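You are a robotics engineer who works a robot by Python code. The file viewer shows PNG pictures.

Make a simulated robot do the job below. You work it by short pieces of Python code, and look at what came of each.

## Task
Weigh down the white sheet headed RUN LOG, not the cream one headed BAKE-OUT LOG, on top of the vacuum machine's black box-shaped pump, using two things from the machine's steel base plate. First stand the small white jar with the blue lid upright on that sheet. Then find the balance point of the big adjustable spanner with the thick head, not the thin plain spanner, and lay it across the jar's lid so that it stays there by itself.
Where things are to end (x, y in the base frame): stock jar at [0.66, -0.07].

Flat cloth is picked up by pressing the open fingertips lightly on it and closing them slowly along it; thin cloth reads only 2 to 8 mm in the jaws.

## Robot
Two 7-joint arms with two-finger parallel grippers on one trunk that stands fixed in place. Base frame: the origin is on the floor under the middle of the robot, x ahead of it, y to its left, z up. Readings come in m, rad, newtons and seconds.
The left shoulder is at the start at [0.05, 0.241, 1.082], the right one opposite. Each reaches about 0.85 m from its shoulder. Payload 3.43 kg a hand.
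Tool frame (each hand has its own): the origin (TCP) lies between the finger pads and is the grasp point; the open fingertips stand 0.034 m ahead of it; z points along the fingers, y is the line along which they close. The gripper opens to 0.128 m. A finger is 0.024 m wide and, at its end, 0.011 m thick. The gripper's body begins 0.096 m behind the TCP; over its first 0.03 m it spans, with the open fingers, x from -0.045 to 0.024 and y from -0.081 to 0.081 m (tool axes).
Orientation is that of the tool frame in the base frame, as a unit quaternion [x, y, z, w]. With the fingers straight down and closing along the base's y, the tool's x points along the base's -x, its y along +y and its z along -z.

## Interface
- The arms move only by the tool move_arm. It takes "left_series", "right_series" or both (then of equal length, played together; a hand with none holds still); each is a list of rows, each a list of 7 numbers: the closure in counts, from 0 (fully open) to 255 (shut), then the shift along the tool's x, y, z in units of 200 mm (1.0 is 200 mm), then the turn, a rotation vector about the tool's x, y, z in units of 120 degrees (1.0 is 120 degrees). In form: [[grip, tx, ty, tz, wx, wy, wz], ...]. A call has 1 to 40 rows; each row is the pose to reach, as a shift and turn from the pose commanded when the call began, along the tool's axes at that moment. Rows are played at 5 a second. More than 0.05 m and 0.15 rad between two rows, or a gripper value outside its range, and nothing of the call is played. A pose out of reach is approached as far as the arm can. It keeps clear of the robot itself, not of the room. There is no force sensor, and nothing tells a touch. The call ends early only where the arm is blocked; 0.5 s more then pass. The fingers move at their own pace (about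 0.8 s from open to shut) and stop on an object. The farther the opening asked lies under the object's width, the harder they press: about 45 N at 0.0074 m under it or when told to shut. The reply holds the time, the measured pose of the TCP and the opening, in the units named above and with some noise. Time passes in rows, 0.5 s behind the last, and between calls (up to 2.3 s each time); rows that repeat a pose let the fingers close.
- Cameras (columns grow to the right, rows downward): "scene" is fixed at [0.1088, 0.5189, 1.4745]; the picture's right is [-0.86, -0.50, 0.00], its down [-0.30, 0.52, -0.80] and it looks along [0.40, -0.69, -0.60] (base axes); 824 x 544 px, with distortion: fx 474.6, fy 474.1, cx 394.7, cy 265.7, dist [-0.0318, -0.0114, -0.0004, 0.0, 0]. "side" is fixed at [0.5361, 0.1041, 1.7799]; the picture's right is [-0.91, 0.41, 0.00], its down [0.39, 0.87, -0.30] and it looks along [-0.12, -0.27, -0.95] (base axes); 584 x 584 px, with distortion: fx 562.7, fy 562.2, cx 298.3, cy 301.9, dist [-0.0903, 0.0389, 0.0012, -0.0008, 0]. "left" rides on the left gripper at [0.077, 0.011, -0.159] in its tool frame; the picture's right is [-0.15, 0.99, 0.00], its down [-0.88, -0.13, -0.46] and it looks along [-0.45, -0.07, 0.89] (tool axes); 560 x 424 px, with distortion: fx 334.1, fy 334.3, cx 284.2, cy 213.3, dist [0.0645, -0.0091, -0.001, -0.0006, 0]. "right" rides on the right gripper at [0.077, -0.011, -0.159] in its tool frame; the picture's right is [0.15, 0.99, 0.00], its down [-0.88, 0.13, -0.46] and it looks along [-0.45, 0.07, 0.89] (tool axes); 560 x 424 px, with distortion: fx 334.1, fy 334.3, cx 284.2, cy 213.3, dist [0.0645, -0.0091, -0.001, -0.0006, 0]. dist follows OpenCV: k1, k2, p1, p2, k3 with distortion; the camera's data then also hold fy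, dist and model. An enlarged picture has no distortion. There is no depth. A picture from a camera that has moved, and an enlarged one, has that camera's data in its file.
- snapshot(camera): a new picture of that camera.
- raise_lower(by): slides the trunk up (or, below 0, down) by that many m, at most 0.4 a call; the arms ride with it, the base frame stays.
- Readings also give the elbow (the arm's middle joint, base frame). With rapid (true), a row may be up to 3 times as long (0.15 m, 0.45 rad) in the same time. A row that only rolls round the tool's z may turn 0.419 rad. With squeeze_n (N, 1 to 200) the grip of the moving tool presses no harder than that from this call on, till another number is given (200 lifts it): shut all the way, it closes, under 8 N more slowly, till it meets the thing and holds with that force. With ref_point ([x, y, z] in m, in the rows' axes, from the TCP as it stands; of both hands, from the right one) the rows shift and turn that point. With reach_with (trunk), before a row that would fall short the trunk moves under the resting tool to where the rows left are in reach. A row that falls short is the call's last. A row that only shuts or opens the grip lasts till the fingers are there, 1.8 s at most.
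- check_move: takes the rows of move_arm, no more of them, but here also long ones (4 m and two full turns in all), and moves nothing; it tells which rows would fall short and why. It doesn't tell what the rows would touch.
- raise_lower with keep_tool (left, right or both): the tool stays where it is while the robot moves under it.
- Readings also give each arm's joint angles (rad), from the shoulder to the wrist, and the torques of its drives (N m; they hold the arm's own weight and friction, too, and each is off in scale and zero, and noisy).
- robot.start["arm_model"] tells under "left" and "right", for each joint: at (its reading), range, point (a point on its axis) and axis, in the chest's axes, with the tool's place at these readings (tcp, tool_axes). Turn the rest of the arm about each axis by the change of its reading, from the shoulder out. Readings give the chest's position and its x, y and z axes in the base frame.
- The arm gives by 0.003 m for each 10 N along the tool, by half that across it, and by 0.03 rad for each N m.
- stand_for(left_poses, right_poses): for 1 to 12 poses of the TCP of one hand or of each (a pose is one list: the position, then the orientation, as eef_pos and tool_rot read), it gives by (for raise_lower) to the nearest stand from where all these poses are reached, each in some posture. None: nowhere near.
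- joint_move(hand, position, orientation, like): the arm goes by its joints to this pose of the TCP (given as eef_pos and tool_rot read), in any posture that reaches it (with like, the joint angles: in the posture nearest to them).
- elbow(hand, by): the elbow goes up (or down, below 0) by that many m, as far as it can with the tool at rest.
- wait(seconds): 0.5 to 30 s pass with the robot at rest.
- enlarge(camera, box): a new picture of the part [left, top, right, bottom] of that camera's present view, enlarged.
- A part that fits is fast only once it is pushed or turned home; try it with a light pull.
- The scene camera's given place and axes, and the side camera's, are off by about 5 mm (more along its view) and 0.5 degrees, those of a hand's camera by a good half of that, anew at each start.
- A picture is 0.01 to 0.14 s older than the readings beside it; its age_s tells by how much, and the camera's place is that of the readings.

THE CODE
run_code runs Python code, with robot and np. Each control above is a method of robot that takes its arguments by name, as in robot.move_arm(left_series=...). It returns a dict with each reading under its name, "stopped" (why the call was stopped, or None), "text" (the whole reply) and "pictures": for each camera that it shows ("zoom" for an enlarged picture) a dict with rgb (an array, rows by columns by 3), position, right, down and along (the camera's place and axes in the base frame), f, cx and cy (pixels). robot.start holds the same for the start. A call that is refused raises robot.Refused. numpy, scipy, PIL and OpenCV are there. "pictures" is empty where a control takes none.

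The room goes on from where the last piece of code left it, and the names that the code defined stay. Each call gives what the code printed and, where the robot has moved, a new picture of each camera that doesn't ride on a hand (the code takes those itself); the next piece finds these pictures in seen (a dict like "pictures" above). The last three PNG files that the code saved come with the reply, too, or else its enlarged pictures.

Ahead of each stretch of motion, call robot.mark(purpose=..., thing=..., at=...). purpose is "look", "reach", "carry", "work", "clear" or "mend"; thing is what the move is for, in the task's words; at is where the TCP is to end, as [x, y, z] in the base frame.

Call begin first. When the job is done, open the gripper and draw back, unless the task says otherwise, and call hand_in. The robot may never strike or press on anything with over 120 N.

Request:
begin()

```text
The code runs in /workdir/runs/start0.
t: 0.0
left_eef_pos: [0.3009, 0.0574, 1.2877]
left_tool_rot: [0.0, 1.0, -0.001, 0.0]
left_finger_gap: 0.1279
left_joint angles: [2.876, 0.141, -2.032, 1.114, -0.333, 2.011, -2.196]
left_joint torques: [6.18, 2.98, 1.55, -4.64, 0.04, -0.04, 0.06]
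left_elbow: [0.1414, 0.2678, 1.3812]
right_eef_pos: [0.3719, -0.2346, 1.232]
right_tool_rot: [0.0, 1.0, 0.0, 0.0]
right_finger_gap: 0.1281
right_joint angles: [-0.394, 2.56, 1.059, 1.344, 2.443, -2.005, 0.705]
right_joint torques: [8.26, 3.27, 4.17, -2.36, 0.01, 0.06, 0.0]
right_elbow: [0.164, -0.394, 1.3275]
trunk travel left (down, up): [-0.253, 0.148]
chest position: [-0.0003, 0.0, 1.0823]
chest axes: [[1.0, -0.0002, 0.0], [0.0002, 1.0, 0.0], [0.0, 0.0, 1.0]]
at 0 s; pictures: scene, side
```

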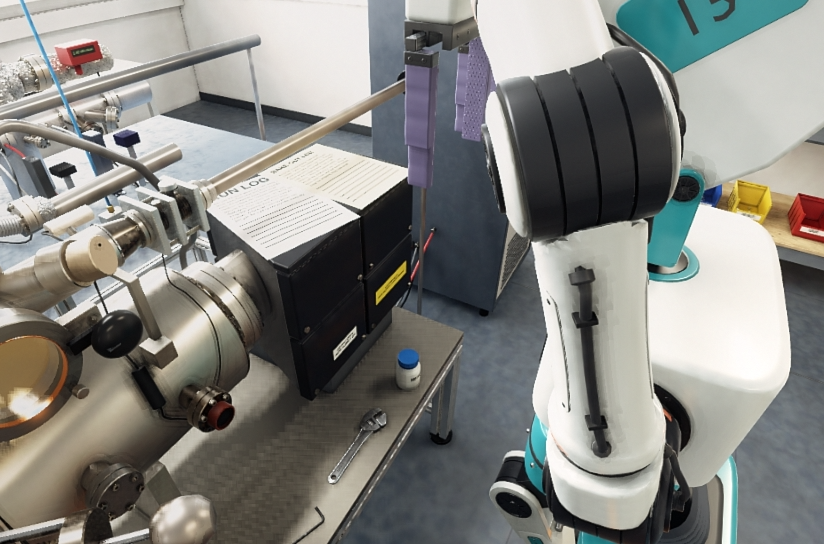

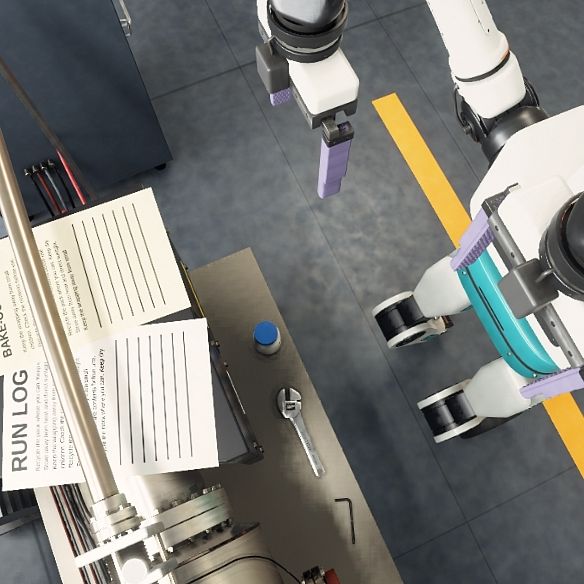

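```python
print(robot.start.keys())
for k,v in robot.start.items():
    if k not in('pictures','text'): print(k,v)
for c,p in robot.start['pictures'].items():
    print(c,{k:v for k,v in p.items() if k!='rgb'})
from PIL import Image
def sv(name,p): Image.fromarray(p['rgb']).save(name)
z1=robot.enlarge(camera='side',box=[230,300,370,500])
z2=robot.enlarge(camera='scene',box=[290,330,450,500])
print(z1['text'])
print({k:v for k,v in z1['pictures']['zoom'].items() if k!='rgb'})
```

```text
dict_keys(['stopped', 'text', 't', 'left_eef_pos', 'left_tool_rot', 'left_finger_gap', 'left_joint angles', 'left_joint torques', 'left_elbow', 'right_eef_pos', 'right_tool_rot', 'right_finger_gap', 'right_joint angles', 'right_joint torques', 'right_elbow', 'trunk travel left (down, up)', 'chest position', 'chest axes', 'pictures', 'arm_model'])
stopped None
t 0.0
left_eef_pos [0.3009, 0.0574, 1.2877]
left_tool_rot [0.0, 1.0, -0.001, 0.0]
left_finger_gap 0.1279
left_joint angles [2.876, 0.141, -2.032, 1.114, -0.333, 2.011, -2.196]
left_joint torques [6.18, 2.98, 1.55, -4.64, 0.04, -0.04, 0.06]
left_elbow [0.1414, 0.2678, 1.3812]
right_eef_pos [0.3719, -0.2346, 1.232]
right_tool_rot [0.0, 1.0, 0.0, 0.0]
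right_finger_gap 0.1281
right_joint angles [-0.394, 2.56, 1.059, 1.344, 2.443, -2.005, 0.705]
right_joint torques [8.26, 3.27, 4.17, -2.36, 0.01, 0.06, 0.0]
right_elbow [0.164, -0.394, 1.3275]
trunk travel left (down, up) [-0.253, 0.148]
chest position [-0.0003, 0.0, 1.0823]
chest axes [[1.0, -0.0002, 0.0], [0.0002, 1.0, 0.0], [0.0, 0.0, 1.0]]
arm_model {'left': {'at': [2.8756, 0.14172, -2.03191, 1.11317, -0.33318, 2.00992, -2.1958], 'range': [[-1.15192, 2.96706], [-0.40143, 2.56563], [-2.56563, 2.56563], [0.03491, 2.51327], [-2.86234, 2.86234], [-2.00713, 2.00713], [-3.00197, 3.00197]], 'point': [[0.05, 0.1767, 0.0], [0.05, 0.2411, 0.0], [0.0742, 0.2543, 0.0888], [0.1399, 0.2672, 0.2962], [0.1914, 0.2072, 0.3542], [0.2995, 0.0577, 0.4413], [0.2995, 0.0576, 0.3863]], 'axis': [[0.0, -1.0, 0.0], [-0.9648, 0.0, 0.2629], [-0.2602, -0.1413, -0.9552], [0.8475, 0.4405, -0.2961], [-0.5299, 0.733, -0.4266], [0.8105, 0.5858, -0.0003], [-0.0007, 0.0014, 1.0]], 'slides': [False, False, False, False, False, False, False], 'tcp': [0.2996, 0.0574, 0.2053], 'tool_axes': [[-1.0, -0.0008, -0.0006], [-0.0008, 1.0, -0.0014], [0.0007, -0.0014, -1.0]]}, 'right': {'at': [-0.39375, 2.55987, 1.06029, 1.34355, 2.44329, -2.00591, 0.70546], 'range': [[-1.15192, 2.96706], [-0.40143, 2.56563], [-2.56563, 2.56563], [0.03491, 2.51327], [-2.86234, 2.86234], [-2.00713, 2.00713], [-3.00197, 3.00197]], 'point': [[0.05, -0.1768, 0.0], [0.05, -0.2412, 0.0], [0.0798, -0.2922, 0.0718], [0.1621, -0.3969, 0.2443], [0.2318, -0.3546, 0.2987], [0.3728, -0.2349, 0.3849], [0.3728, -0.2349, 0.3299]], 'axis': [[0.0, -1.0, 0.0], [-0.9235, 0.0, 0.3837], [0.3206, -0.5494, 0.7716], [-0.7027, 0.4083, 0.5827], [0.6911, 0.5865, 0.4224], [0.6471, -0.7624, 0.0001], [0.0008, 0.0006, -1.0]], 'slides': [False, False, False, False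, False, False, False], 'tcp': [0.373, -0.2348, 0.1489], 'tool_axes': [[-1.0, 0.0017, -0.0008], [0.0017, 1.0, 0.0006], [0.0008, 0.0006, -1.0]]}}
scene {'position': array([0.1088, 0.5189, 1.4745]), 'right': array([-0.8647, -0.5023,  0.    ]), 'down': array([-0.3016,  0.5191, -0.7997]), 'along': array([ 0.4017, -0.6915, -0.6004]), 'f': 474.6, 'cx': 394.7, 'cy': 265.7, 'fy': 474.1, 'dist': array([-0.0318, -0.0114, -0.0004,  0.    ,  0.    ]), 'model': 'radial', 'age_s': 0.08}
right {'position': array([ 0.2955, -0.2466,  1.3887]), 'right': array([-0.1436,  0.9896,  0.    ]), 'down': array([0.8803, 0.1277, 0.4569]), 'along': array([ 0.4521,  0.0657, -0.8895]), 'f': 334.1, 'cx': 284.2, 'cy': 213.3, 'fy': 334.3, 'dist': array([ 0.0645, -0.0091, -0.001 , -0.0006,  0.    ]), 'model': 'radial', 'age_s': 0.109}
left {'position': array([0.2196, 0.0686, 1.446 ]), 'right': array([1.447e-01, 9.895e-01, 8.000e-04]), 'down': array([ 0.8801, -0.1292,  0.4568]), 'along': array([ 0.4521, -0.0654, -0.8895]), 'f': 334.1, 'cx': 284.2, 'cy': 213.3, 'fy': 334.3, 'dist': array([ 0.0645, -0.0091, -0.001 , -0.0006,  0.    ]), 'model': 'radial', 'age_s': 0.098}
side {'position': array([0.5361, 0.1041, 1.7799]), 'right': array([-0.9126,  0.4088,  0.    ]), 'down': array([ 0.3903,  0.8713, -0.2974]), 'along': array([-0.1216, -0.2714, -0.9547]), 'f': 562.7, 'cx': 298.3, 'cy': 301.9, 'fy': 562.2, 'dist': array([-0.0903,  0.0389,  0.0012, -0.0008,  0.    ]), 'model': 'radial', 'age_s': 0.112}
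2.88 times; it has an f, cx and cy of its own
{'position': array([0.5361, 0.1041, 1.7799]), 'right': array([-0.9126,  0.4088,  0.    ]), 'down': array([ 0.3903,  0.8713, -0.2974]), 'along': array([-0.1216, -0.2714, -0.9547]), 'f': 1623.2, 'cx': 286.6, 'cy': 5.4, 'age_s': 0.112}
at 0 s; pictures: 002_zoom.png, 003_zoom.png
```

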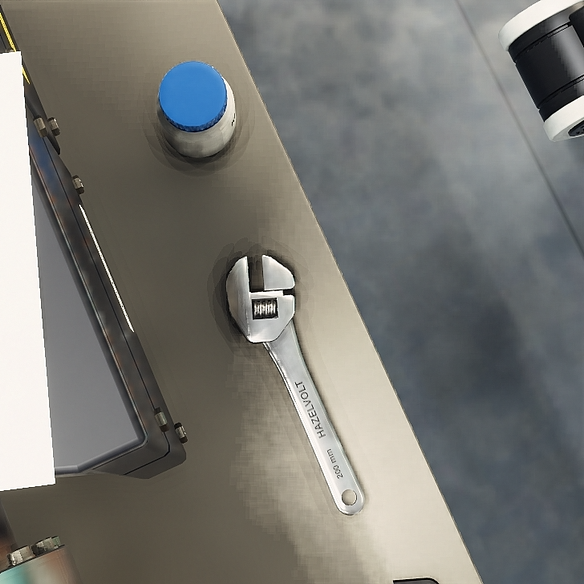

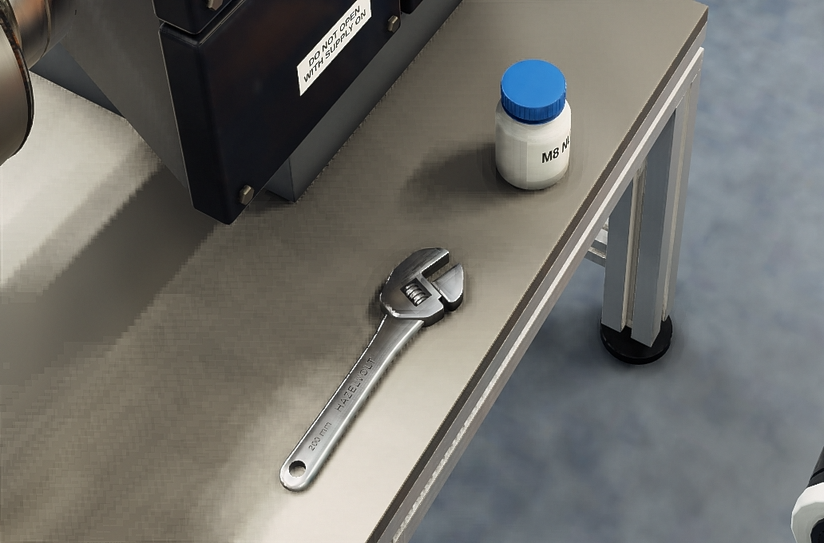

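```python
import cv2
from scipy.spatial.transform import Rotation as Rot
def ray(p,u,v):
    if 'dist' in p and p['dist'] is not None:
        K=np.array([[p['f'],0,p['cx']],[0,p.get('fy',p['f']),p['cy']],[0,0,1]])
        x,y=cv2.undistortPoints(np.array([[[u,v]]],float),K,np.array(p['dist'],float))[0,0]
    else:
        x=(u-p['cx'])/p['f'];y=(v-p['cy'])/p['f']
    d=np.array(p['right'])*x+np.array(p['down'])*y+np.array(p['along'])
    return np.array(p['position']),d/np.linalg.norm(d)
def onz(p,u,v,z):
    o,d=ray(p,u,v);return o+d*(z-o[2])/d[2]
def tri(*obs):
    A=np.zeros((3,3));b=np.zeros(3);rs=[]
    for p,u,v in obs:
        o,d=ray(p,u,v);M=np.eye(3)-np.outer(d,d);A+=M;b+=M@o;rs.append((o,M))
    X=np.linalg.solve(A,b)
    return X,[round(float(np.linalg.norm(M@(X-o))),4) for o,M in rs]
def proj(p,X):
    X=np.atleast_2d(X)-np.array(p['position'])
    c=np.stack([X@np.array(p['right']),X@np.array(p['down']),X@np.array(p['along'])],1)
    K=np.array([[p['f'],0,p['cx']],[0,p.get('fy',p['f']),p['cy']],[0,0,1]])
    d=np.array(p['dist'],float) if p.get('dist') is not None else np.zeros(5)
    return cv2.projectPoints(c,np.zeros(3),np.zeros(3),K,d)[0][:,0]
Z1=z1['pictures']['zoom'];Z2=z2['pictures']['zoom']
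np.set_printoptions(precision=4,suppress=True)
print('lid',tri((Z1,192,93),(Z2,533,83)))
print('hole',tri((Z1,349,497),(Z2,297,468)))
print('worm',tri((Z1,264,308),(Z2,416,292)))
S=robot.start['pictures']['side'];C=robot.start['pictures']['scene']
print('sheet c1',tri((S,206,319),(C,360,216)))
print('sheet c2',tri((S,218,466),(C,268,260)))
print('plate corner',tri((S,249,247),(C,463,333)))
for c in ['left','right']: sv(c+'0.png',robot.start['pictures'][c])
z3=robot.enlarge(camera='scene',box=[180,110,440,300]);sv('z3.png',z3['pictures']['zoom'])
```

```text
lid (array([ 0.4813, -0.1975,  0.5887]), [0.0044, 0.0044])
hole (array([0.4913, 0.1166, 0.4978]), [0.0035, 0.0035])
worm (array([ 0.4931, -0.0382,  0.5036]), [0.0037, 0.0037])
sheet c1 (array([ 0.5718, -0.1488,  0.9906]), [0.0038, 0.0038])
sheet c2 (array([0.6333, 0.0503, 0.9856]), [0.0034, 0.0034])
plate corner (array([ 0.4291, -0.4403,  0.487 ]), [0.0055, 0.0055])
at 0 s; pictures: left0.png, right0.png, z3.png
```

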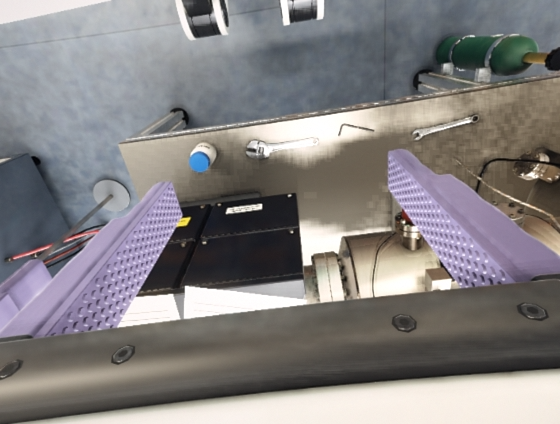

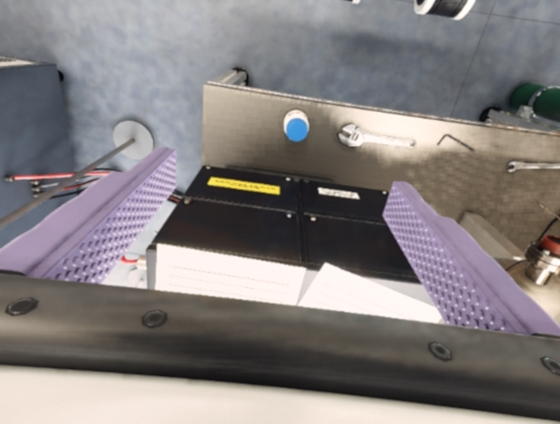

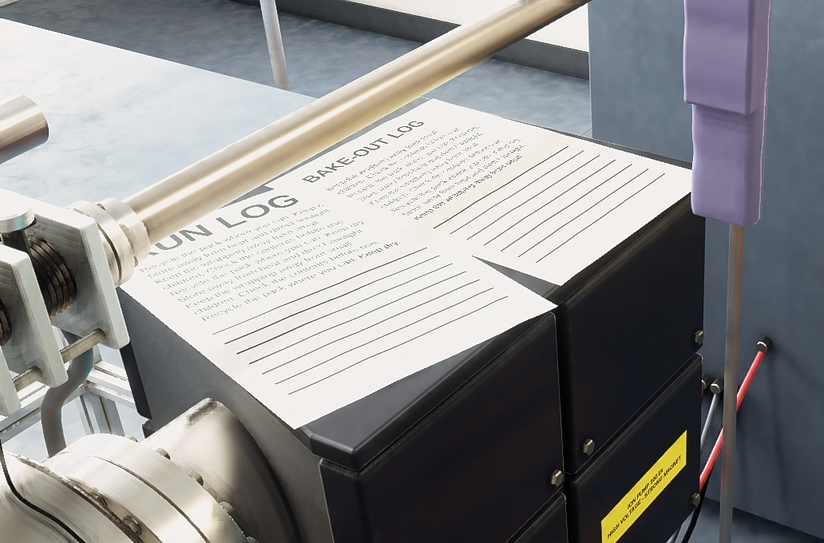

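```python
a=robot.enlarge(camera='side',box=[252,382,350,480])['pictures']['zoom'];sv('a.png',a)
b=robot.enlarge(camera='scene',box=[300,400,420,490])['pictures']['zoom'];sv('b.png',b)
c=robot.enlarge(camera='right',box=[270,95,430,175])['pictures']['zoom'];sv('c.png',c)
print(a['f'],b['f'],c['f'])
```

```text
3301.7 2804.2 1182.1
at 0 s; pictures: a.png, b.png, c.png
```

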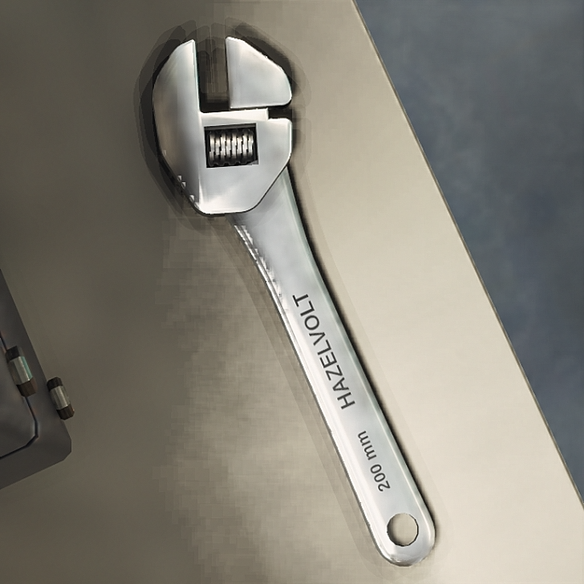

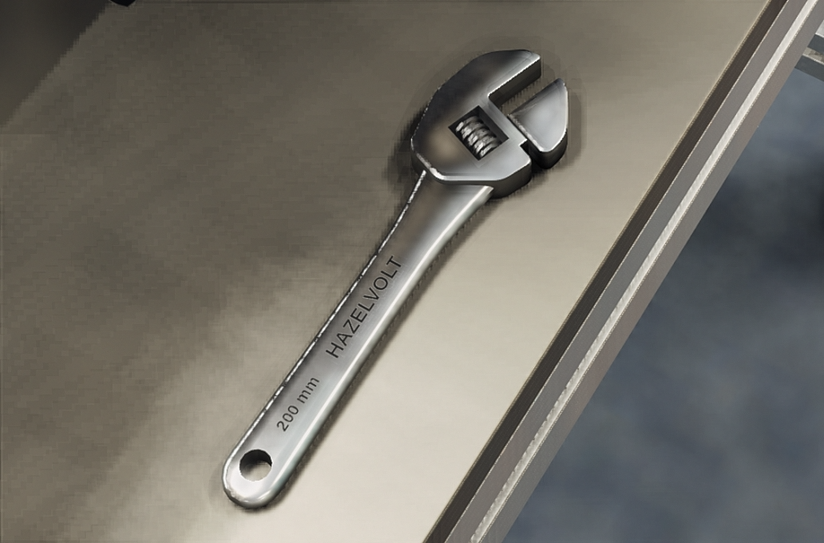

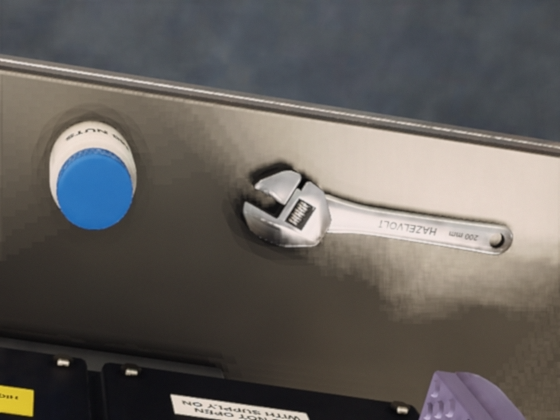

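```python
d=robot.enlarge(camera='left',box=[175,115,335,195])['pictures']['zoom'];sv('d.png',d)
e=robot.enlarge(camera='side',box=[220,292,318,390])['pictures']['zoom'];sv('e.png',e)
f=robot.enlarge(camera='scene',box=[345,325,482,415])['pictures']['zoom'];sv('f.png',f)
for p in (a,b,c,d,e,f): print(p['position'],p['f'],p['cx'],p['cy'])
```

```text
[0.5361 0.1041 1.7799] 3301.7 275.5 -471.3
[0.1088 0.5189 1.4745] 2804.2 619.1 -797.1
[ 0.2955 -0.2466  1.3887] 1182.1 50.2 484.0
[0.2196 0.0686 1.446 ] 1175.7 381.4 413.5
[0.5361 0.1041 1.7799] 3339.6 466.5 58.8
[0.1088 0.5189 1.4745] 2837.2 298.8 -355.3
at 0 s; pictures: d.png, e.png, f.png
```

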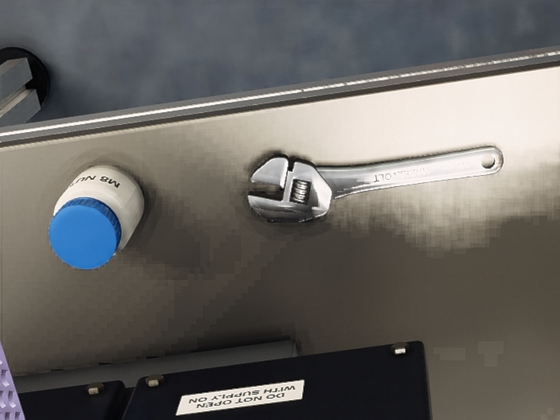

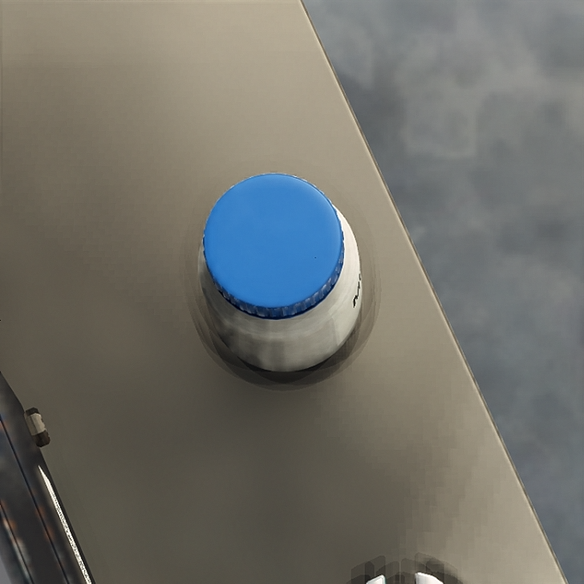

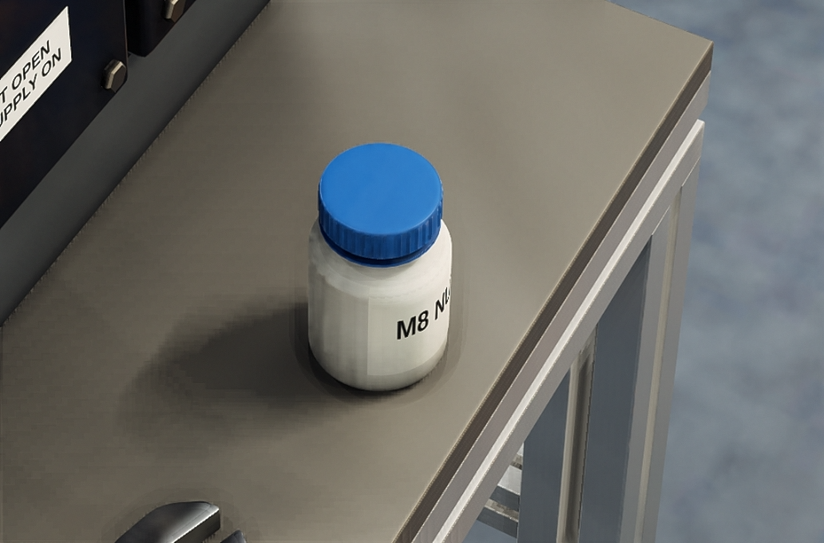

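```python
g=robot.enlarge(camera='side',box=[0,170,330,500])['pictures']['zoom'];sv('g.png',g)
h=robot.enlarge(camera='right',box=[140,60,460,330])['pictures']['zoom'];sv('h.png',h)
i_=robot.enlarge(camera='left',box=[100,125,380,335])['pictures']['zoom'];sv('i.png',i_)
for nm,obs in dict(lid=[(e,272,240),(f,381,188.5),(c,94,192),(d,82,237)],hole=[(a,402,529),(b,255,464),(c,497,240),(d,488,163)],worm=[(a,231,146),(b,478,133),(c,299,214),(d,301,190)]).items():
    print(nm,tri(*obs),tri(*obs[2:]))
```

```text
lid (array([ 0.4775, -0.1943,  0.5927]), [0.0047, 0.0056, 0.004, 0.0062]) (array([ 0.4709, -0.192 ,  0.607 ]), [0.0034, 0.0034])
hole (array([0.4882, 0.1195, 0.5067]), [0.0055, 0.0038, 0.0042, 0.0044]) (array([0.4834, 0.1178, 0.5195]), [0.003, 0.003])
worm (array([ 0.4893, -0.0341,  0.5106]), [0.0051, 0.0048, 0.0038, 0.0063]) (array([ 0.4842, -0.0337,  0.5208]), [0.004, 0.004])
at 0 s; pictures: g.png, h.png, i.png
```

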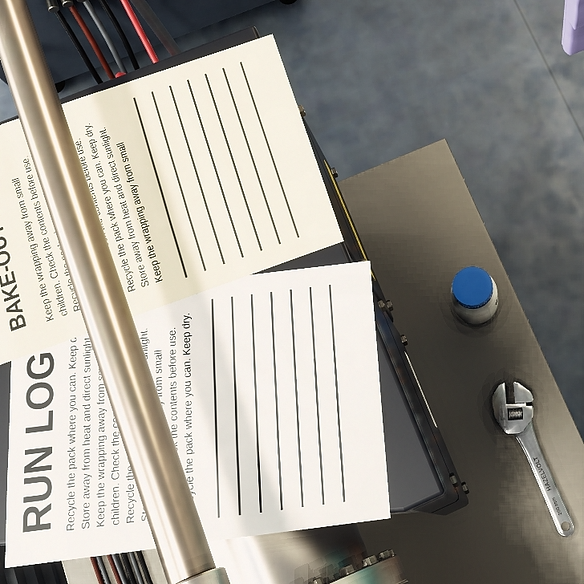

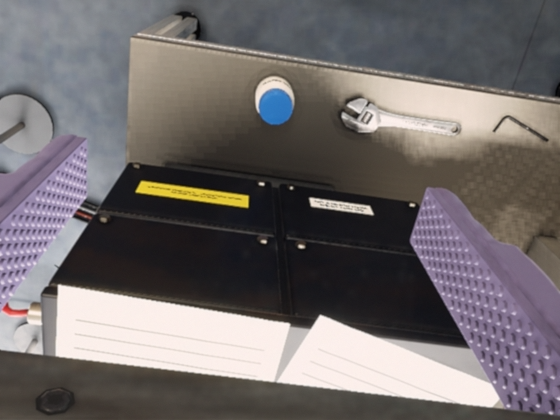

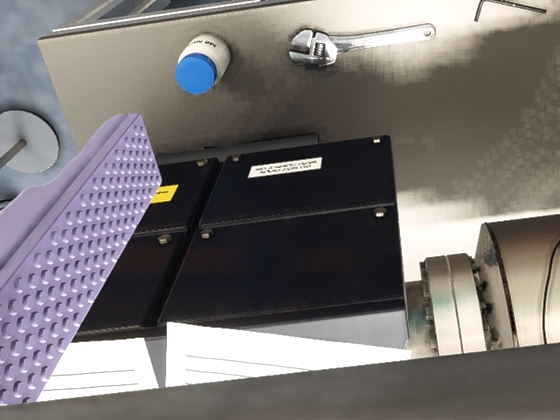

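```python
from scipy.optimize import least_squares
Z3=z3['pictures']['zoom']
camof=lambda p: int(np.argmin([np.linalg.norm(np.array(p['position'])-q) for q in ([0.1088,0.5189,1.4745],[0.5361,0.1041,1.7799],[0.2196,0.0686,1.446],[0.2955,-0.2466,1.3887])]))
OBS=dict(lid=[(e,272,240),(f,381,188.5),(c,94,192),(d,82,237)],
 hole=[(a,402,529),(b,255,464),(c,497,240),(d,488,163)],
 worm=[(a,231,146),(b,478,133),(c,299,214),(d,301,190)],
 c1=[(g,370,261),(Z3,557,307),(h,321,315),(i_,167,322)],
 c2=[(g,390,518),(Z3,295,429),(i_,411,351)],
 cA=[(g,343,241),(Z3,559,285),(h,290,323),(i_,143,338)],
 cB=[(g,273,34),(h,58,285)],
 pc=[(g,444,139),(f,713,41),(h,131,37),(i_,38,39)])
def corr(p,x):
    q=dict(p);R=Rot.from_rotvec(x[3:]).as_matrix()
    q['position']=np.array(p['position'])+x[:3]
    for k in('right','down','along'): q[k]=R@np.array(p[k])
    return q
names=list(OBS)
X0=np.array([tri(*OBS[n])[0] for n in names])
sig=np.array([[.004]*3+[.006]*3]*2+[[.0025]*3+[.004]*3]*2)
def res(v):
    cx=v[:24].reshape(4,6);P=v[24:].reshape(-1,3);r=[(cx/sig).ravel()]
    for n,X in zip(names,P):
        for p,u,w in OBS[n]:
            q=corr(p,cx[camof(p)]); r.append((proj(q,X)[0]-[u,w])/q['f']/0.0008)
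    return np.concatenate(r)
s=least_squares(res,np.r_[np.zeros(24),X0.ravel()])
CX=s.x[:24].reshape(4,6);print(CX,np.abs(s.fun[24:]).max())
cov=np.linalg.inv(s.jac.T@s.jac);sd=np.sqrt(np.diag(cov))[24:].reshape(-1,3)
PT=dict(zip(names,s.x[24:].reshape(-1,3)))
for n,q in zip(names,sd): print(n,PT[n],q)
print(np.linalg.norm(PT['c1']-PT['c2']),np.linalg.norm(PT['cA']-PT['cB']))
K=lambda p: corr(p,CX[camof(p)])
# rod: planes from two views
def plane(p,u1,v1,u2,v2):
    o,d1=ray(p,u1,v1);_,d2=ray(p,u2,v2);n=np.cross(d1,d2);n/=np.linalg.norm(n);return n,n@o
n1,k1=plane(K(g),14,30,187,570);n2,k2=plane(K(Z3),130,218,560,3)
for y in(-0.3,-0.15,0,0.1):
    xz=np.linalg.solve([[n1[0],n1[2]],[n2[0],n2[2]]],[k1-n1[1]*y,k2-n2[1]*y]);print('rod',y,xz)
print(proj(K(g),[0.66,-0.07,0.99]))
```

```text
[[-0.0028 -0.002   0.0032  0.0007 -0.0023 -0.0094]
 [-0.0015 -0.0005  0.0014  0.0039  0.0025 -0.0036]
 [ 0.0009  0.0014 -0.0019 -0.0016 -0.003   0.0028]
 [ 0.0008 -0.0004  0.0001 -0.0021  0.0038  0.001 ]] 1.1728695882974722
lid [ 0.4734 -0.193   0.6001] [0.003  0.003  0.0067]
hole [0.4851 0.1187 0.5126] [0.0032 0.0027 0.0073]
worm [ 0.4857 -0.0341  0.5172] [0.0031 0.0028 0.0074]
c1 [ 0.5636 -0.1488  0.9952] [0.0026 0.0022 0.0035]
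c2 [0.6256 0.0511 0.994 ] [0.0028 0.0021 0.0034]
cA [ 0.5779 -0.1748  0.9942] [0.0027 0.0023 0.0036]
cB [ 0.5651 -0.3837  0.9966] [0.003  0.0033 0.0041]
pc [ 0.4182 -0.43    0.5047] [0.0031 0.0047 0.0086]
0.20927768782748574 0.20935387985367052
rod -0.3 [0.749  1.0914]
rod -0.15 [0.7492 1.0945]
rod 0 [0.7495 1.0976]
rod 0.1 [0.7496 1.0997]
[[296.1369 394.8019]]
at 0 s; pictures: none, as the robot has not moved
```

```python
for nm,obs in dict(b1=[(h,261,183),(i_,202,162)],b2=[(h,290,187),(i_,236,158)],b3=[(h,413,204),(i_,376,140),(Z2,246,196)],b4=[(h,263,240),(i_,165,239),(Z3,588,447)],b5=[(h,301,244),(i_,206,235),(Z3,556,478)],
   topcorner=[(g,413,512),(Z3,360,470),(i_,404,294)],lowcorner=[(Z2,229,224),(i_,388,136)]).items():
    print(nm,tri(*[(K(p),u,v) for p,u,v in obs]))
j=robot.enlarge(camera='side',box=[210,0,420,210])['pictures']['zoom'];sv('j.png',j)
k=robot.enlarge(camera='side',box=[384,180,584,410])['pictures']['zoom'];sv('k.png',k)
l=robot.enlarge(camera='scene',box=[0,150,400,544])['pictures']['zoom'];sv('l.png',l)
```

```text
b1 (array([ 0.5766, -0.1992,  0.6483]), [0.0003, 0.0003])
b2 (array([ 0.5783, -0.1545,  0.6449]), [0.0001, 0.0001])
b3 (array([0.5755, 0.0337, 0.6507]), [0.0014, 0.002, 0.0015])
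b4 (array([ 0.576 , -0.1983,  0.8357]), [0.0006, 0.0002, 0.0008])
b5 (array([ 0.5762, -0.1529,  0.8355]), [0.0007, 0.0012, 0.0005])
topcorner (array([0.5985, 0.0462, 0.9608]), [0.0138, 0.0131, 0.0088])
lowcorner (array([0.5821, 0.0472, 0.6293]), [0.0002, 0.0002])
at 0 s; pictures: j.png, k.png, l.png
```

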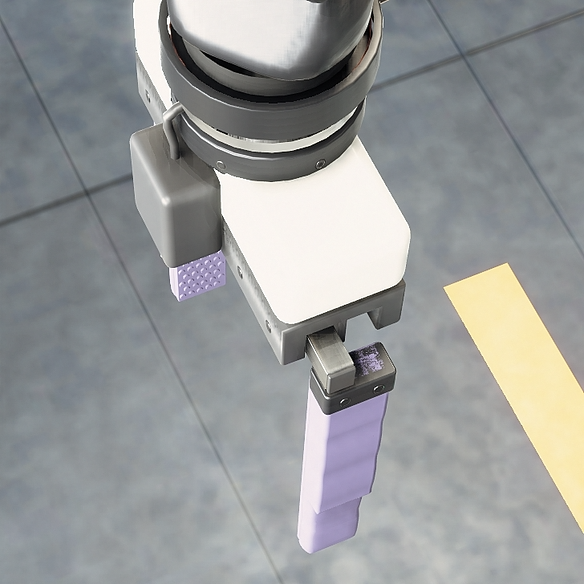

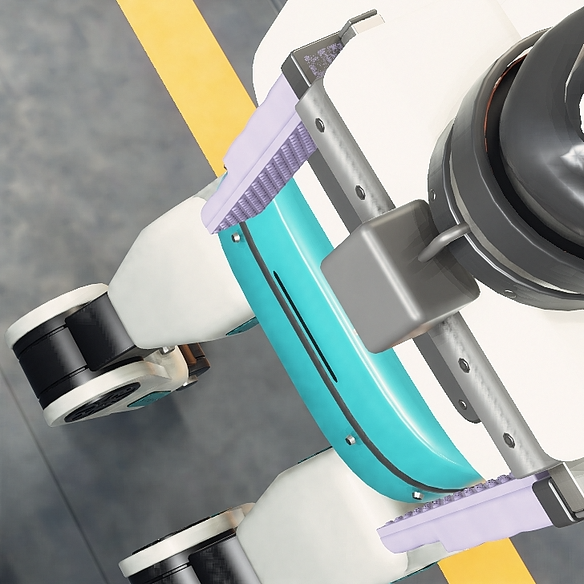

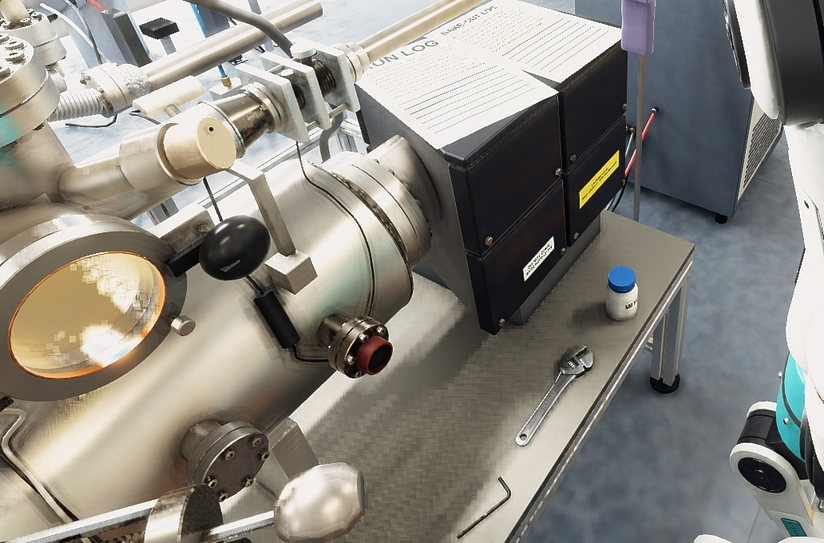

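```python
L0=robot.start['pictures']['left'];R0=robot.start['pictures']['right']
print('redcap',tri((K(C),221,416),(K(R0),549,247),(K(S),333,578)))
print('allen',tri((K(C),323,519),(K(R0),447,135),(K(S),351,500),(K(L0),342,125)))
m=robot.enlarge(camera='left',box=[290,150,560,330])['pictures']['zoom'];sv('m.png',m)
n=robot.enlarge(camera='side',box=[40,440,380,584])['pictures']['zoom'];sv('n.png',n)
r=robot.snapshot(camera='right');print(r.keys(),r['text'])
AM=robot.start['arm_model']
def fk(side,q,chest=np.array([0,0,1.0823])):
    M=AM[side];R=np.eye(3);t=np.zeros(3);pts=[];axs=[]
    for qi,q0,p,ax in zip(q,M['at'],M['point'],M['axis']):
        p=np.array(p);ax=np.array(ax);ax=ax/np.linalg.norm(ax)
        pts.append(R@p+t+chest);axs.append(R@ax)
        Ri=Rot.from_rotvec(ax*(qi-q0)).as_matrix()
        t=t+R@(p-Ri@p);R=R@Ri
    return R@np.array(M['tcp'])+t+chest,R@np.array(M['tool_axes']).T,np.array(pts),np.array(axs)
for sd_ in('left','right'):
    P,R,pts,_=fk(sd_,robot.start[sd_+'_joint angles']);print(P,pts[3],np.linalg.norm(pts[3]-pts[1]),np.linalg.norm(pts[5]-pts[3]))
```

```text
redcap (array([0.5516, 0.2669, 0.867 ]), [0.0032, 0.0054, 0.0057])
allen (array([0.4509, 0.2004, 0.5119]), [0.002, 0.0009, 0.0024, 0.0031])
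dict_keys(['stopped', 'text', 'taken', 'pictures']) taken
[0.2992 0.0574 1.2874] [0.1398 0.267  1.3786] 0.3106407251692042 0.3006932324718046
[ 0.3733 -0.2349  1.2308] [ 0.1622 -0.3969  1.3266] 0.31063062662380075 0.30067731817732685
at 0 s; pictures: m.png, n.png
```

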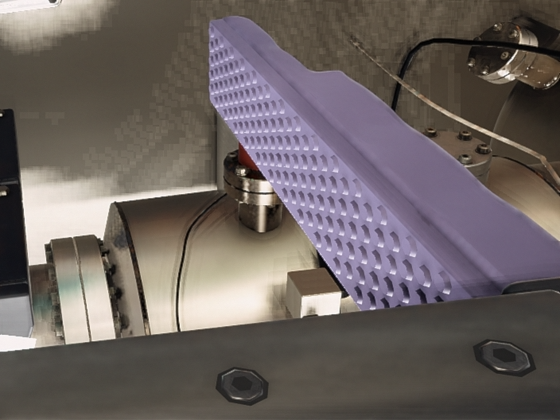

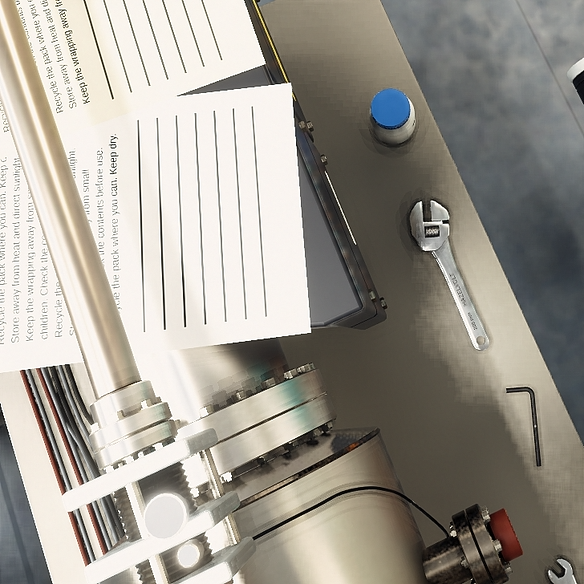

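```python
head=[(194,39),(183,44),(163,66),(153,90),(155,125),(163,160),(182,185),(198,211),(205,213),(243,212),(258,204),(288,165),(292,150),(291,120),(268,118),(268,109),(230,110),(200,111),(197,70)]
jaw=[(227,37),(240,40),(268,58),(286,74),(291,90),(290,103),(268,106),(231,109)]
win=[(205,127),(256,124),(258,164),(207,168)]
hand=[(228,212),(234,226),(252,258),(270,290),(330,425),(383,552),(395,563),(412,565),(428,555),(435,535),(430,518),(372,392),(325,290),(305,240),(292,195),(288,166),(258,204),(243,212)]
hole=[(402+16*np.cos(t),529+16*np.sin(t)) for t in np.linspace(0,6.28,16)[:-1]]
def poly(pp,z): return np.array([onz(K(a),u,v,z)[:2] for u,v in pp])
def ac(P):
    x,y=P.T;x2,y2=np.roll(x,-1),np.roll(y,-1);cr=x*y2-x2*y;A=cr.sum()/2
    return abs(A),np.array([((x+x2)*cr).sum(),((y+y2)*cr).sum()])/(6*A)
PP=dict(head=poly(head,.518),jaw=poly(jaw,.518),win=poly(win,.518),hand=poly(hand,.514),hole=poly(hole,.514))
for n_,P in PP.items(): print(n_,ac(P),P.min(0),P.max(0))
print(PP['hand']);print(PP['head'])
for th,tha in[(14,7),(13,8),(15,6),(12,9)]:
    w=dict(head=th,jaw=th,win=-th*.4,hand=tha,hole=-tha)
    V=sum(w[n_]*ac(P)[0] for n_,P in PP.items());print(th,tha,V*7.85,sum(w[n_]*ac(P)[0]*ac(P)[1] for n_,P in PP.items())/V)
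Image.fromarray(b['rgb'][30:270,380:600]).resize((880,960),Image.BICUBIC).save('b1.png')
Image.fromarray(b['rgb'][330:530,200:380]).resize((900,1000),Image.BICUBIC).save('b2.png')
im=a['rgb'].copy()
for P in(head,jaw,win,hand): cv2.polylines(im,[np.int32(P)],True,(255,0,0),1)
Image.fromarray(im).resize((1168,1168),Image.BICUBIC).save('a2.png')
```

```text
head (np.float64(0.0019198546602507659), array([ 0.4899, -0.0377])) [ 0.4607 -0.0766] [ 0.5111 -0.0095]
jaw (np.float64(0.00046124939700703874), array([ 0.4668, -0.0534])) [ 0.4553 -0.0721] [ 0.4798 -0.0394]
win (np.float64(0.0002938991143915451), array([ 0.4853, -0.0339])) [ 0.4735 -0.0444] [ 0.4971 -0.0235]
hand (np.float64(0.002857598757605593), array([0.4841, 0.0572])) [ 0.4687 -0.0185] [0.4965 0.1316]
hole (np.float64(0.00010090211390897594), array([0.4849, 0.1187])) [0.4791 0.1131] [0.4907 0.1243]
[[ 0.4964 -0.0122]
 [ 0.4965 -0.0065]
 [ 0.4952  0.007 ]
 [ 0.4938  0.0205]
 [ 0.4937  0.0742]
 [ 0.4947  0.1231]
 [ 0.4923  0.1284]
 [ 0.4869  0.1316]
 [ 0.4801  0.1309]
 [ 0.4748  0.1256]
 [ 0.4739  0.1194]
 [ 0.4745  0.0699]
 [ 0.475   0.029 ]
 [ 0.4742  0.0092]
 [ 0.4718 -0.008 ]
 [ 0.4687 -0.0185]
 [ 0.4849 -0.0103]
 [ 0.4913 -0.0099]]
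[[ 0.4818 -0.0766]
 [ 0.4864 -0.0766]
 [ 0.4968 -0.072 ]
 [ 0.5039 -0.0653]
 [ 0.5085 -0.0529]
 [ 0.5111 -0.0396]
 [ 0.5083 -0.0281]
 [ 0.5067 -0.0168]
 [ 0.5046 -0.0151]
 [ 0.4914 -0.0095]
 [ 0.485  -0.0099]
 [ 0.4688 -0.0185]
 [ 0.4651 -0.023 ]
 [ 0.4607 -0.0334]
 [ 0.4684 -0.0376]
 [ 0.467  -0.0407]
 [ 0.4803 -0.0463]
 [ 0.4908 -0.0507]
 [ 0.4856 -0.0653]]
14 7 0.40024401139510946 [ 0.4849 -0.0047]
13 8 0.4041152564178436 [0.4849 0.0001]
15 6 0.3963727663723754 [ 0.485  -0.0096]
12 9 0.4079865014405778 [0.4848 0.0048]
at 0 s; pictures: b1.png, b2.png, a2.png
```

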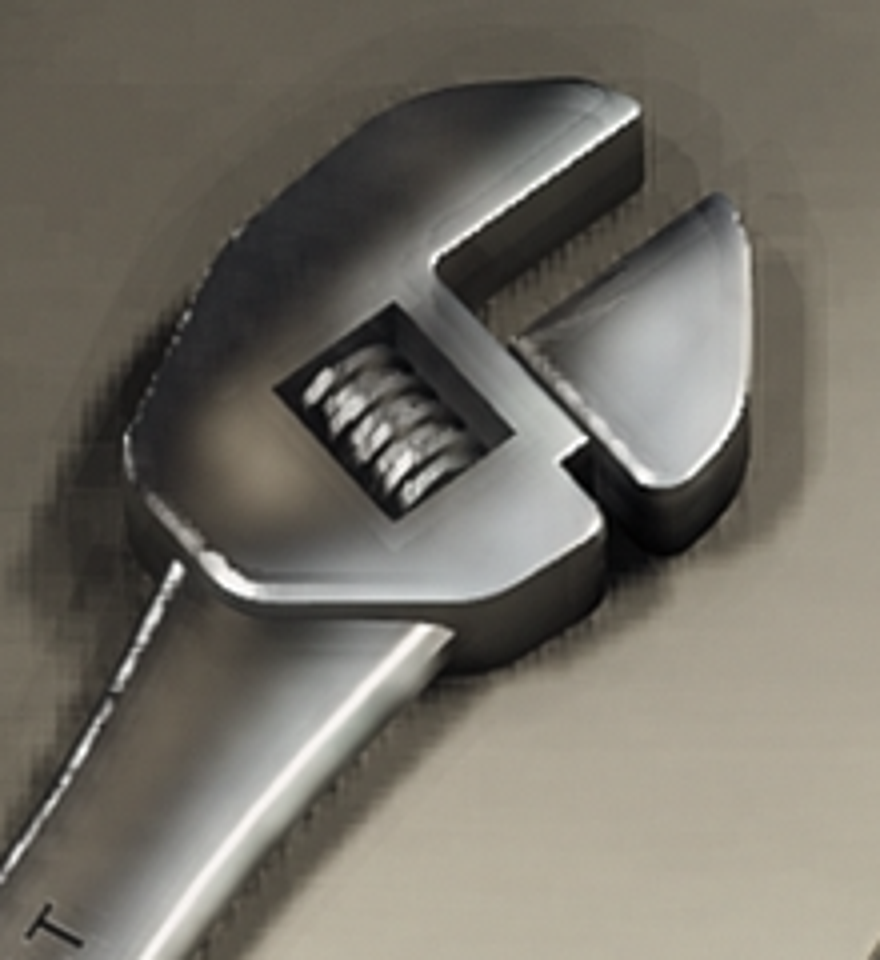

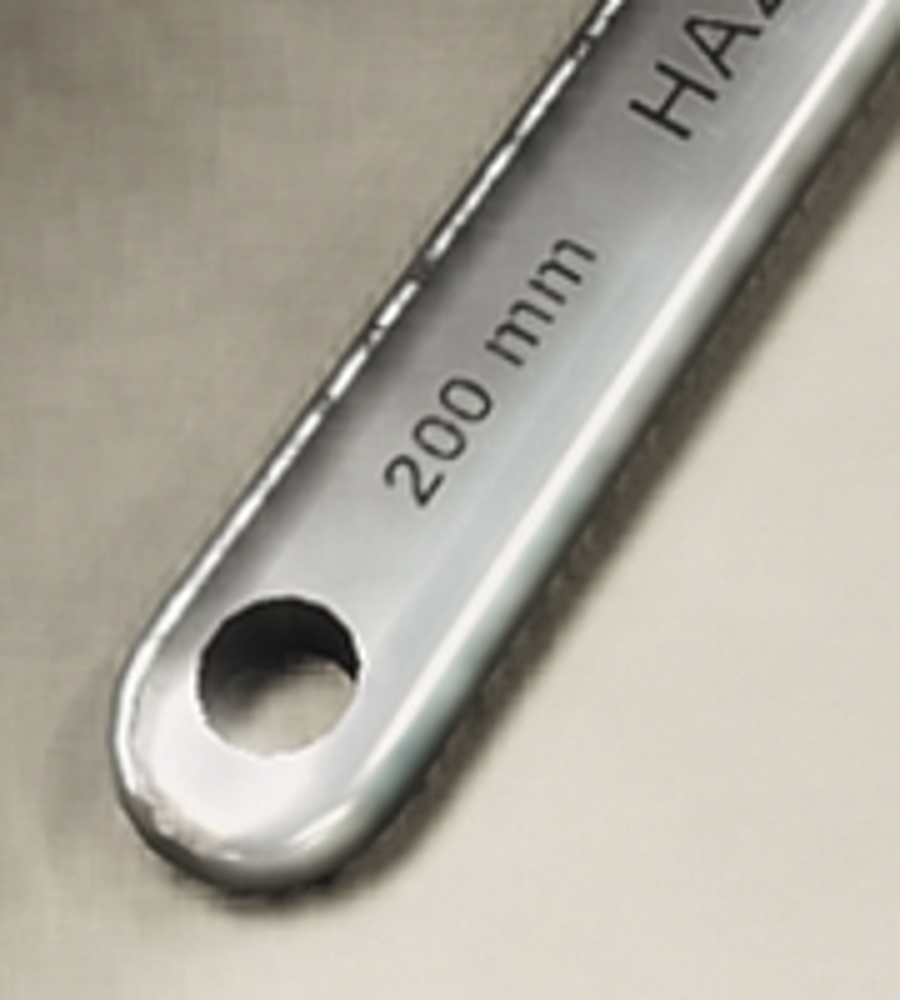

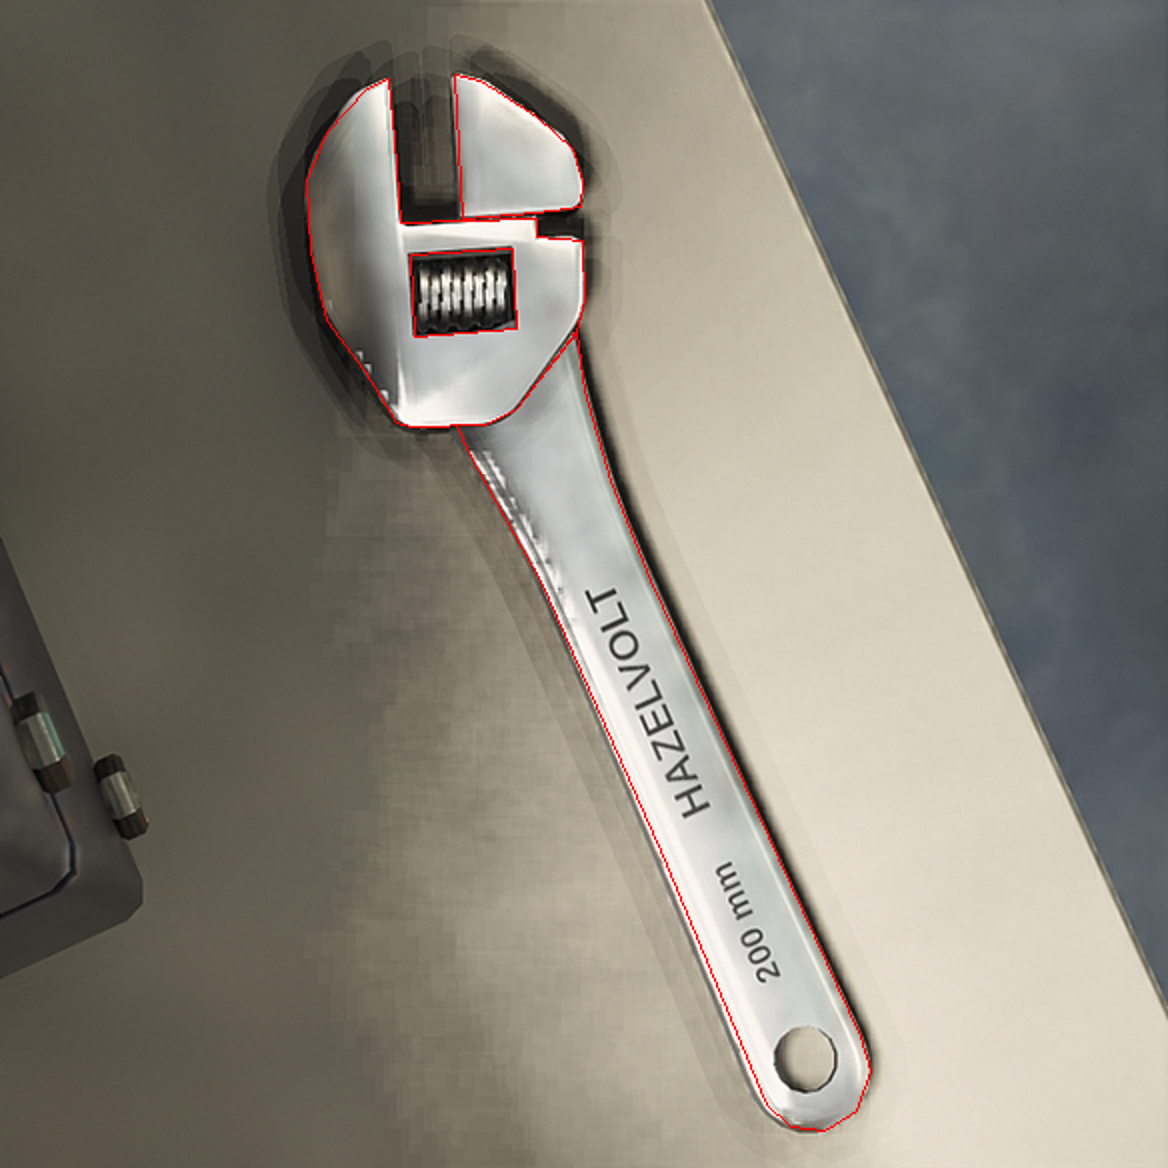

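```python
from scipy.spatial.transform import Slerp
from scipy.interpolate import CubicSpline, PchipInterpolator
DOWN=Rot.from_quat([0,1,0,0])
Rz=lambda d:Rot.from_euler('z',d,degrees=True);Ry=lambda d:Rot.from_euler('y',d,degrees=True);Rx=lambda d:Rot.from_euler('x',d,degrees=True)
CMD={s_:[np.array(robot.start[s_+'_eef_pos']),Rot.from_quat(robot.start[s_+'_tool_rot'])] for s_ in('left','right')}
GR={'left':0,'right':0}
cnt=lambda gap: float(np.clip(255*(1-gap/0.128),0,255))
def path(start,wps,vmax=0.042,wmax=0.125,n=None,ease=3):
    P=np.array([start[0]]+[w[0] for w in wps],float);Rs=Rot.concatenate([start[1]]+[w[1] for w in wps])
    seg=np.maximum(np.linalg.norm(np.diff(P,axis=0),axis=1)/vmax,(Rs[:-1].inv()*Rs[1:]).magnitude()/wmax)+1e-6
    T=np.r_[0,np.cumsum(seg)];sp=PchipInterpolator(T,P);sl=Slerp(T,Rs)
    N=n or max(2,int(np.ceil(T[-1]+ease*0.9)))
    while True:
        i=np.arange(N)+.5;v=np.minimum(1,np.minimum(i,N-i)/ease+0.1);t=np.clip(np.cumsum(v)/v.sum()*T[-1],0,T[-1])
        pp=sp(t);rr=sl(t);ra=Rot.concatenate([start[1],rr])
        if n or (np.linalg.norm(np.diff(np.vstack([P[0],pp]),axis=0),axis=1).max()<min(0.0485,vmax*1.15) and (ra[:-1].inv()*ra[1:]).magnitude().max()<0.145): break
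        N+=1
    return [(pp[k_],rr[k_]) for k_ in range(N)]
def rows(start,poses,grip):
    g_=np.broadcast_to(grip,(len(poses),));p0,R0_=start
    return [[float(gg)]+list(map(float,R0_.inv().apply(p-p0)/0.2))+list(map(float,(R0_.inv()*R).as_rotvec()/np.radians(120))) for (p,R),gg in zip(poses,g_)]
def show(r):
    for s_ in('left','right'):
        p=np.array(r[s_+'_eef_pos']);R=Rot.from_quat(r[s_+'_tool_rot'])
        print(s_,p,'err',p-CMD[s_][0],(R*CMD[s_][1].inv()).as_rotvec(),'gap',r[s_+'_finger_gap'],'elbow',r[s_+'_elbow'],'\n   q',r[s_+'_joint angles'],'tau',r[s_+'_joint torques'])
    print('t',r['t'],'stopped',r['stopped'],'chest',r['chest position'])
LOG=[]
def go(moves,**kw):
    args={s_+'_series':rows(CMD[s_],*m_) for s_,m_ in moves.items()}
    r=robot.move_arm(**args,**kw)
    for s_,(ps,g_) in moves.items(): CMD[s_]=list(ps[-1]);GR[s_]=float(np.ravel(g_)[-1])
    LOG.append(r);show(r)
    if r['stopped'] or 'short' in r['text']: print(r['text'])
    return r
def chk(side,poses): print(robot.check_move(**{side+'_series':rows(CMD[side],poses,0)})['text'])
RJ=Ry(-35)*DOWN;print(RJ.apply([0,0,1]))
JG=np.array([0.4734,-0.193,0.555]);pre=JG-0.11*RJ.apply([0,0,1])
p1=path(CMD['right'],[(np.array([0.39,-0.215,0.92]),Ry(-20)*DOWN),(pre,RJ)]);print(len(p1))
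p2=[(JG,RJ),(np.array([0.47,-0.185,0.65]),RJ),(np.array([0.47,-0.15,0.85]),RJ),(np.array([0.49,-0.12,1.05]),RJ),(np.array([0.57,-0.09,1.10]),RJ),(np.array([0.66,-0.07,1.09]),RJ),(np.array([0.66,-0.07,1.045]),RJ)]
chk('right',p1+p2)
```

```text
[ 0.5736  0.     -0.8192]
17
right hand would fall short: row 14, 15, 16, 17, 18, 19, 20, 22, 23, 24 (row 14: joint 1, 2 at its end (1 is at the shoulder); short by 0.025 m and 0.017 rad; another posture of the arm reaches the last pose; with reach_with the robot looks for a place from which the rows are in reach)
at 0 s; pictures: scene, side
```

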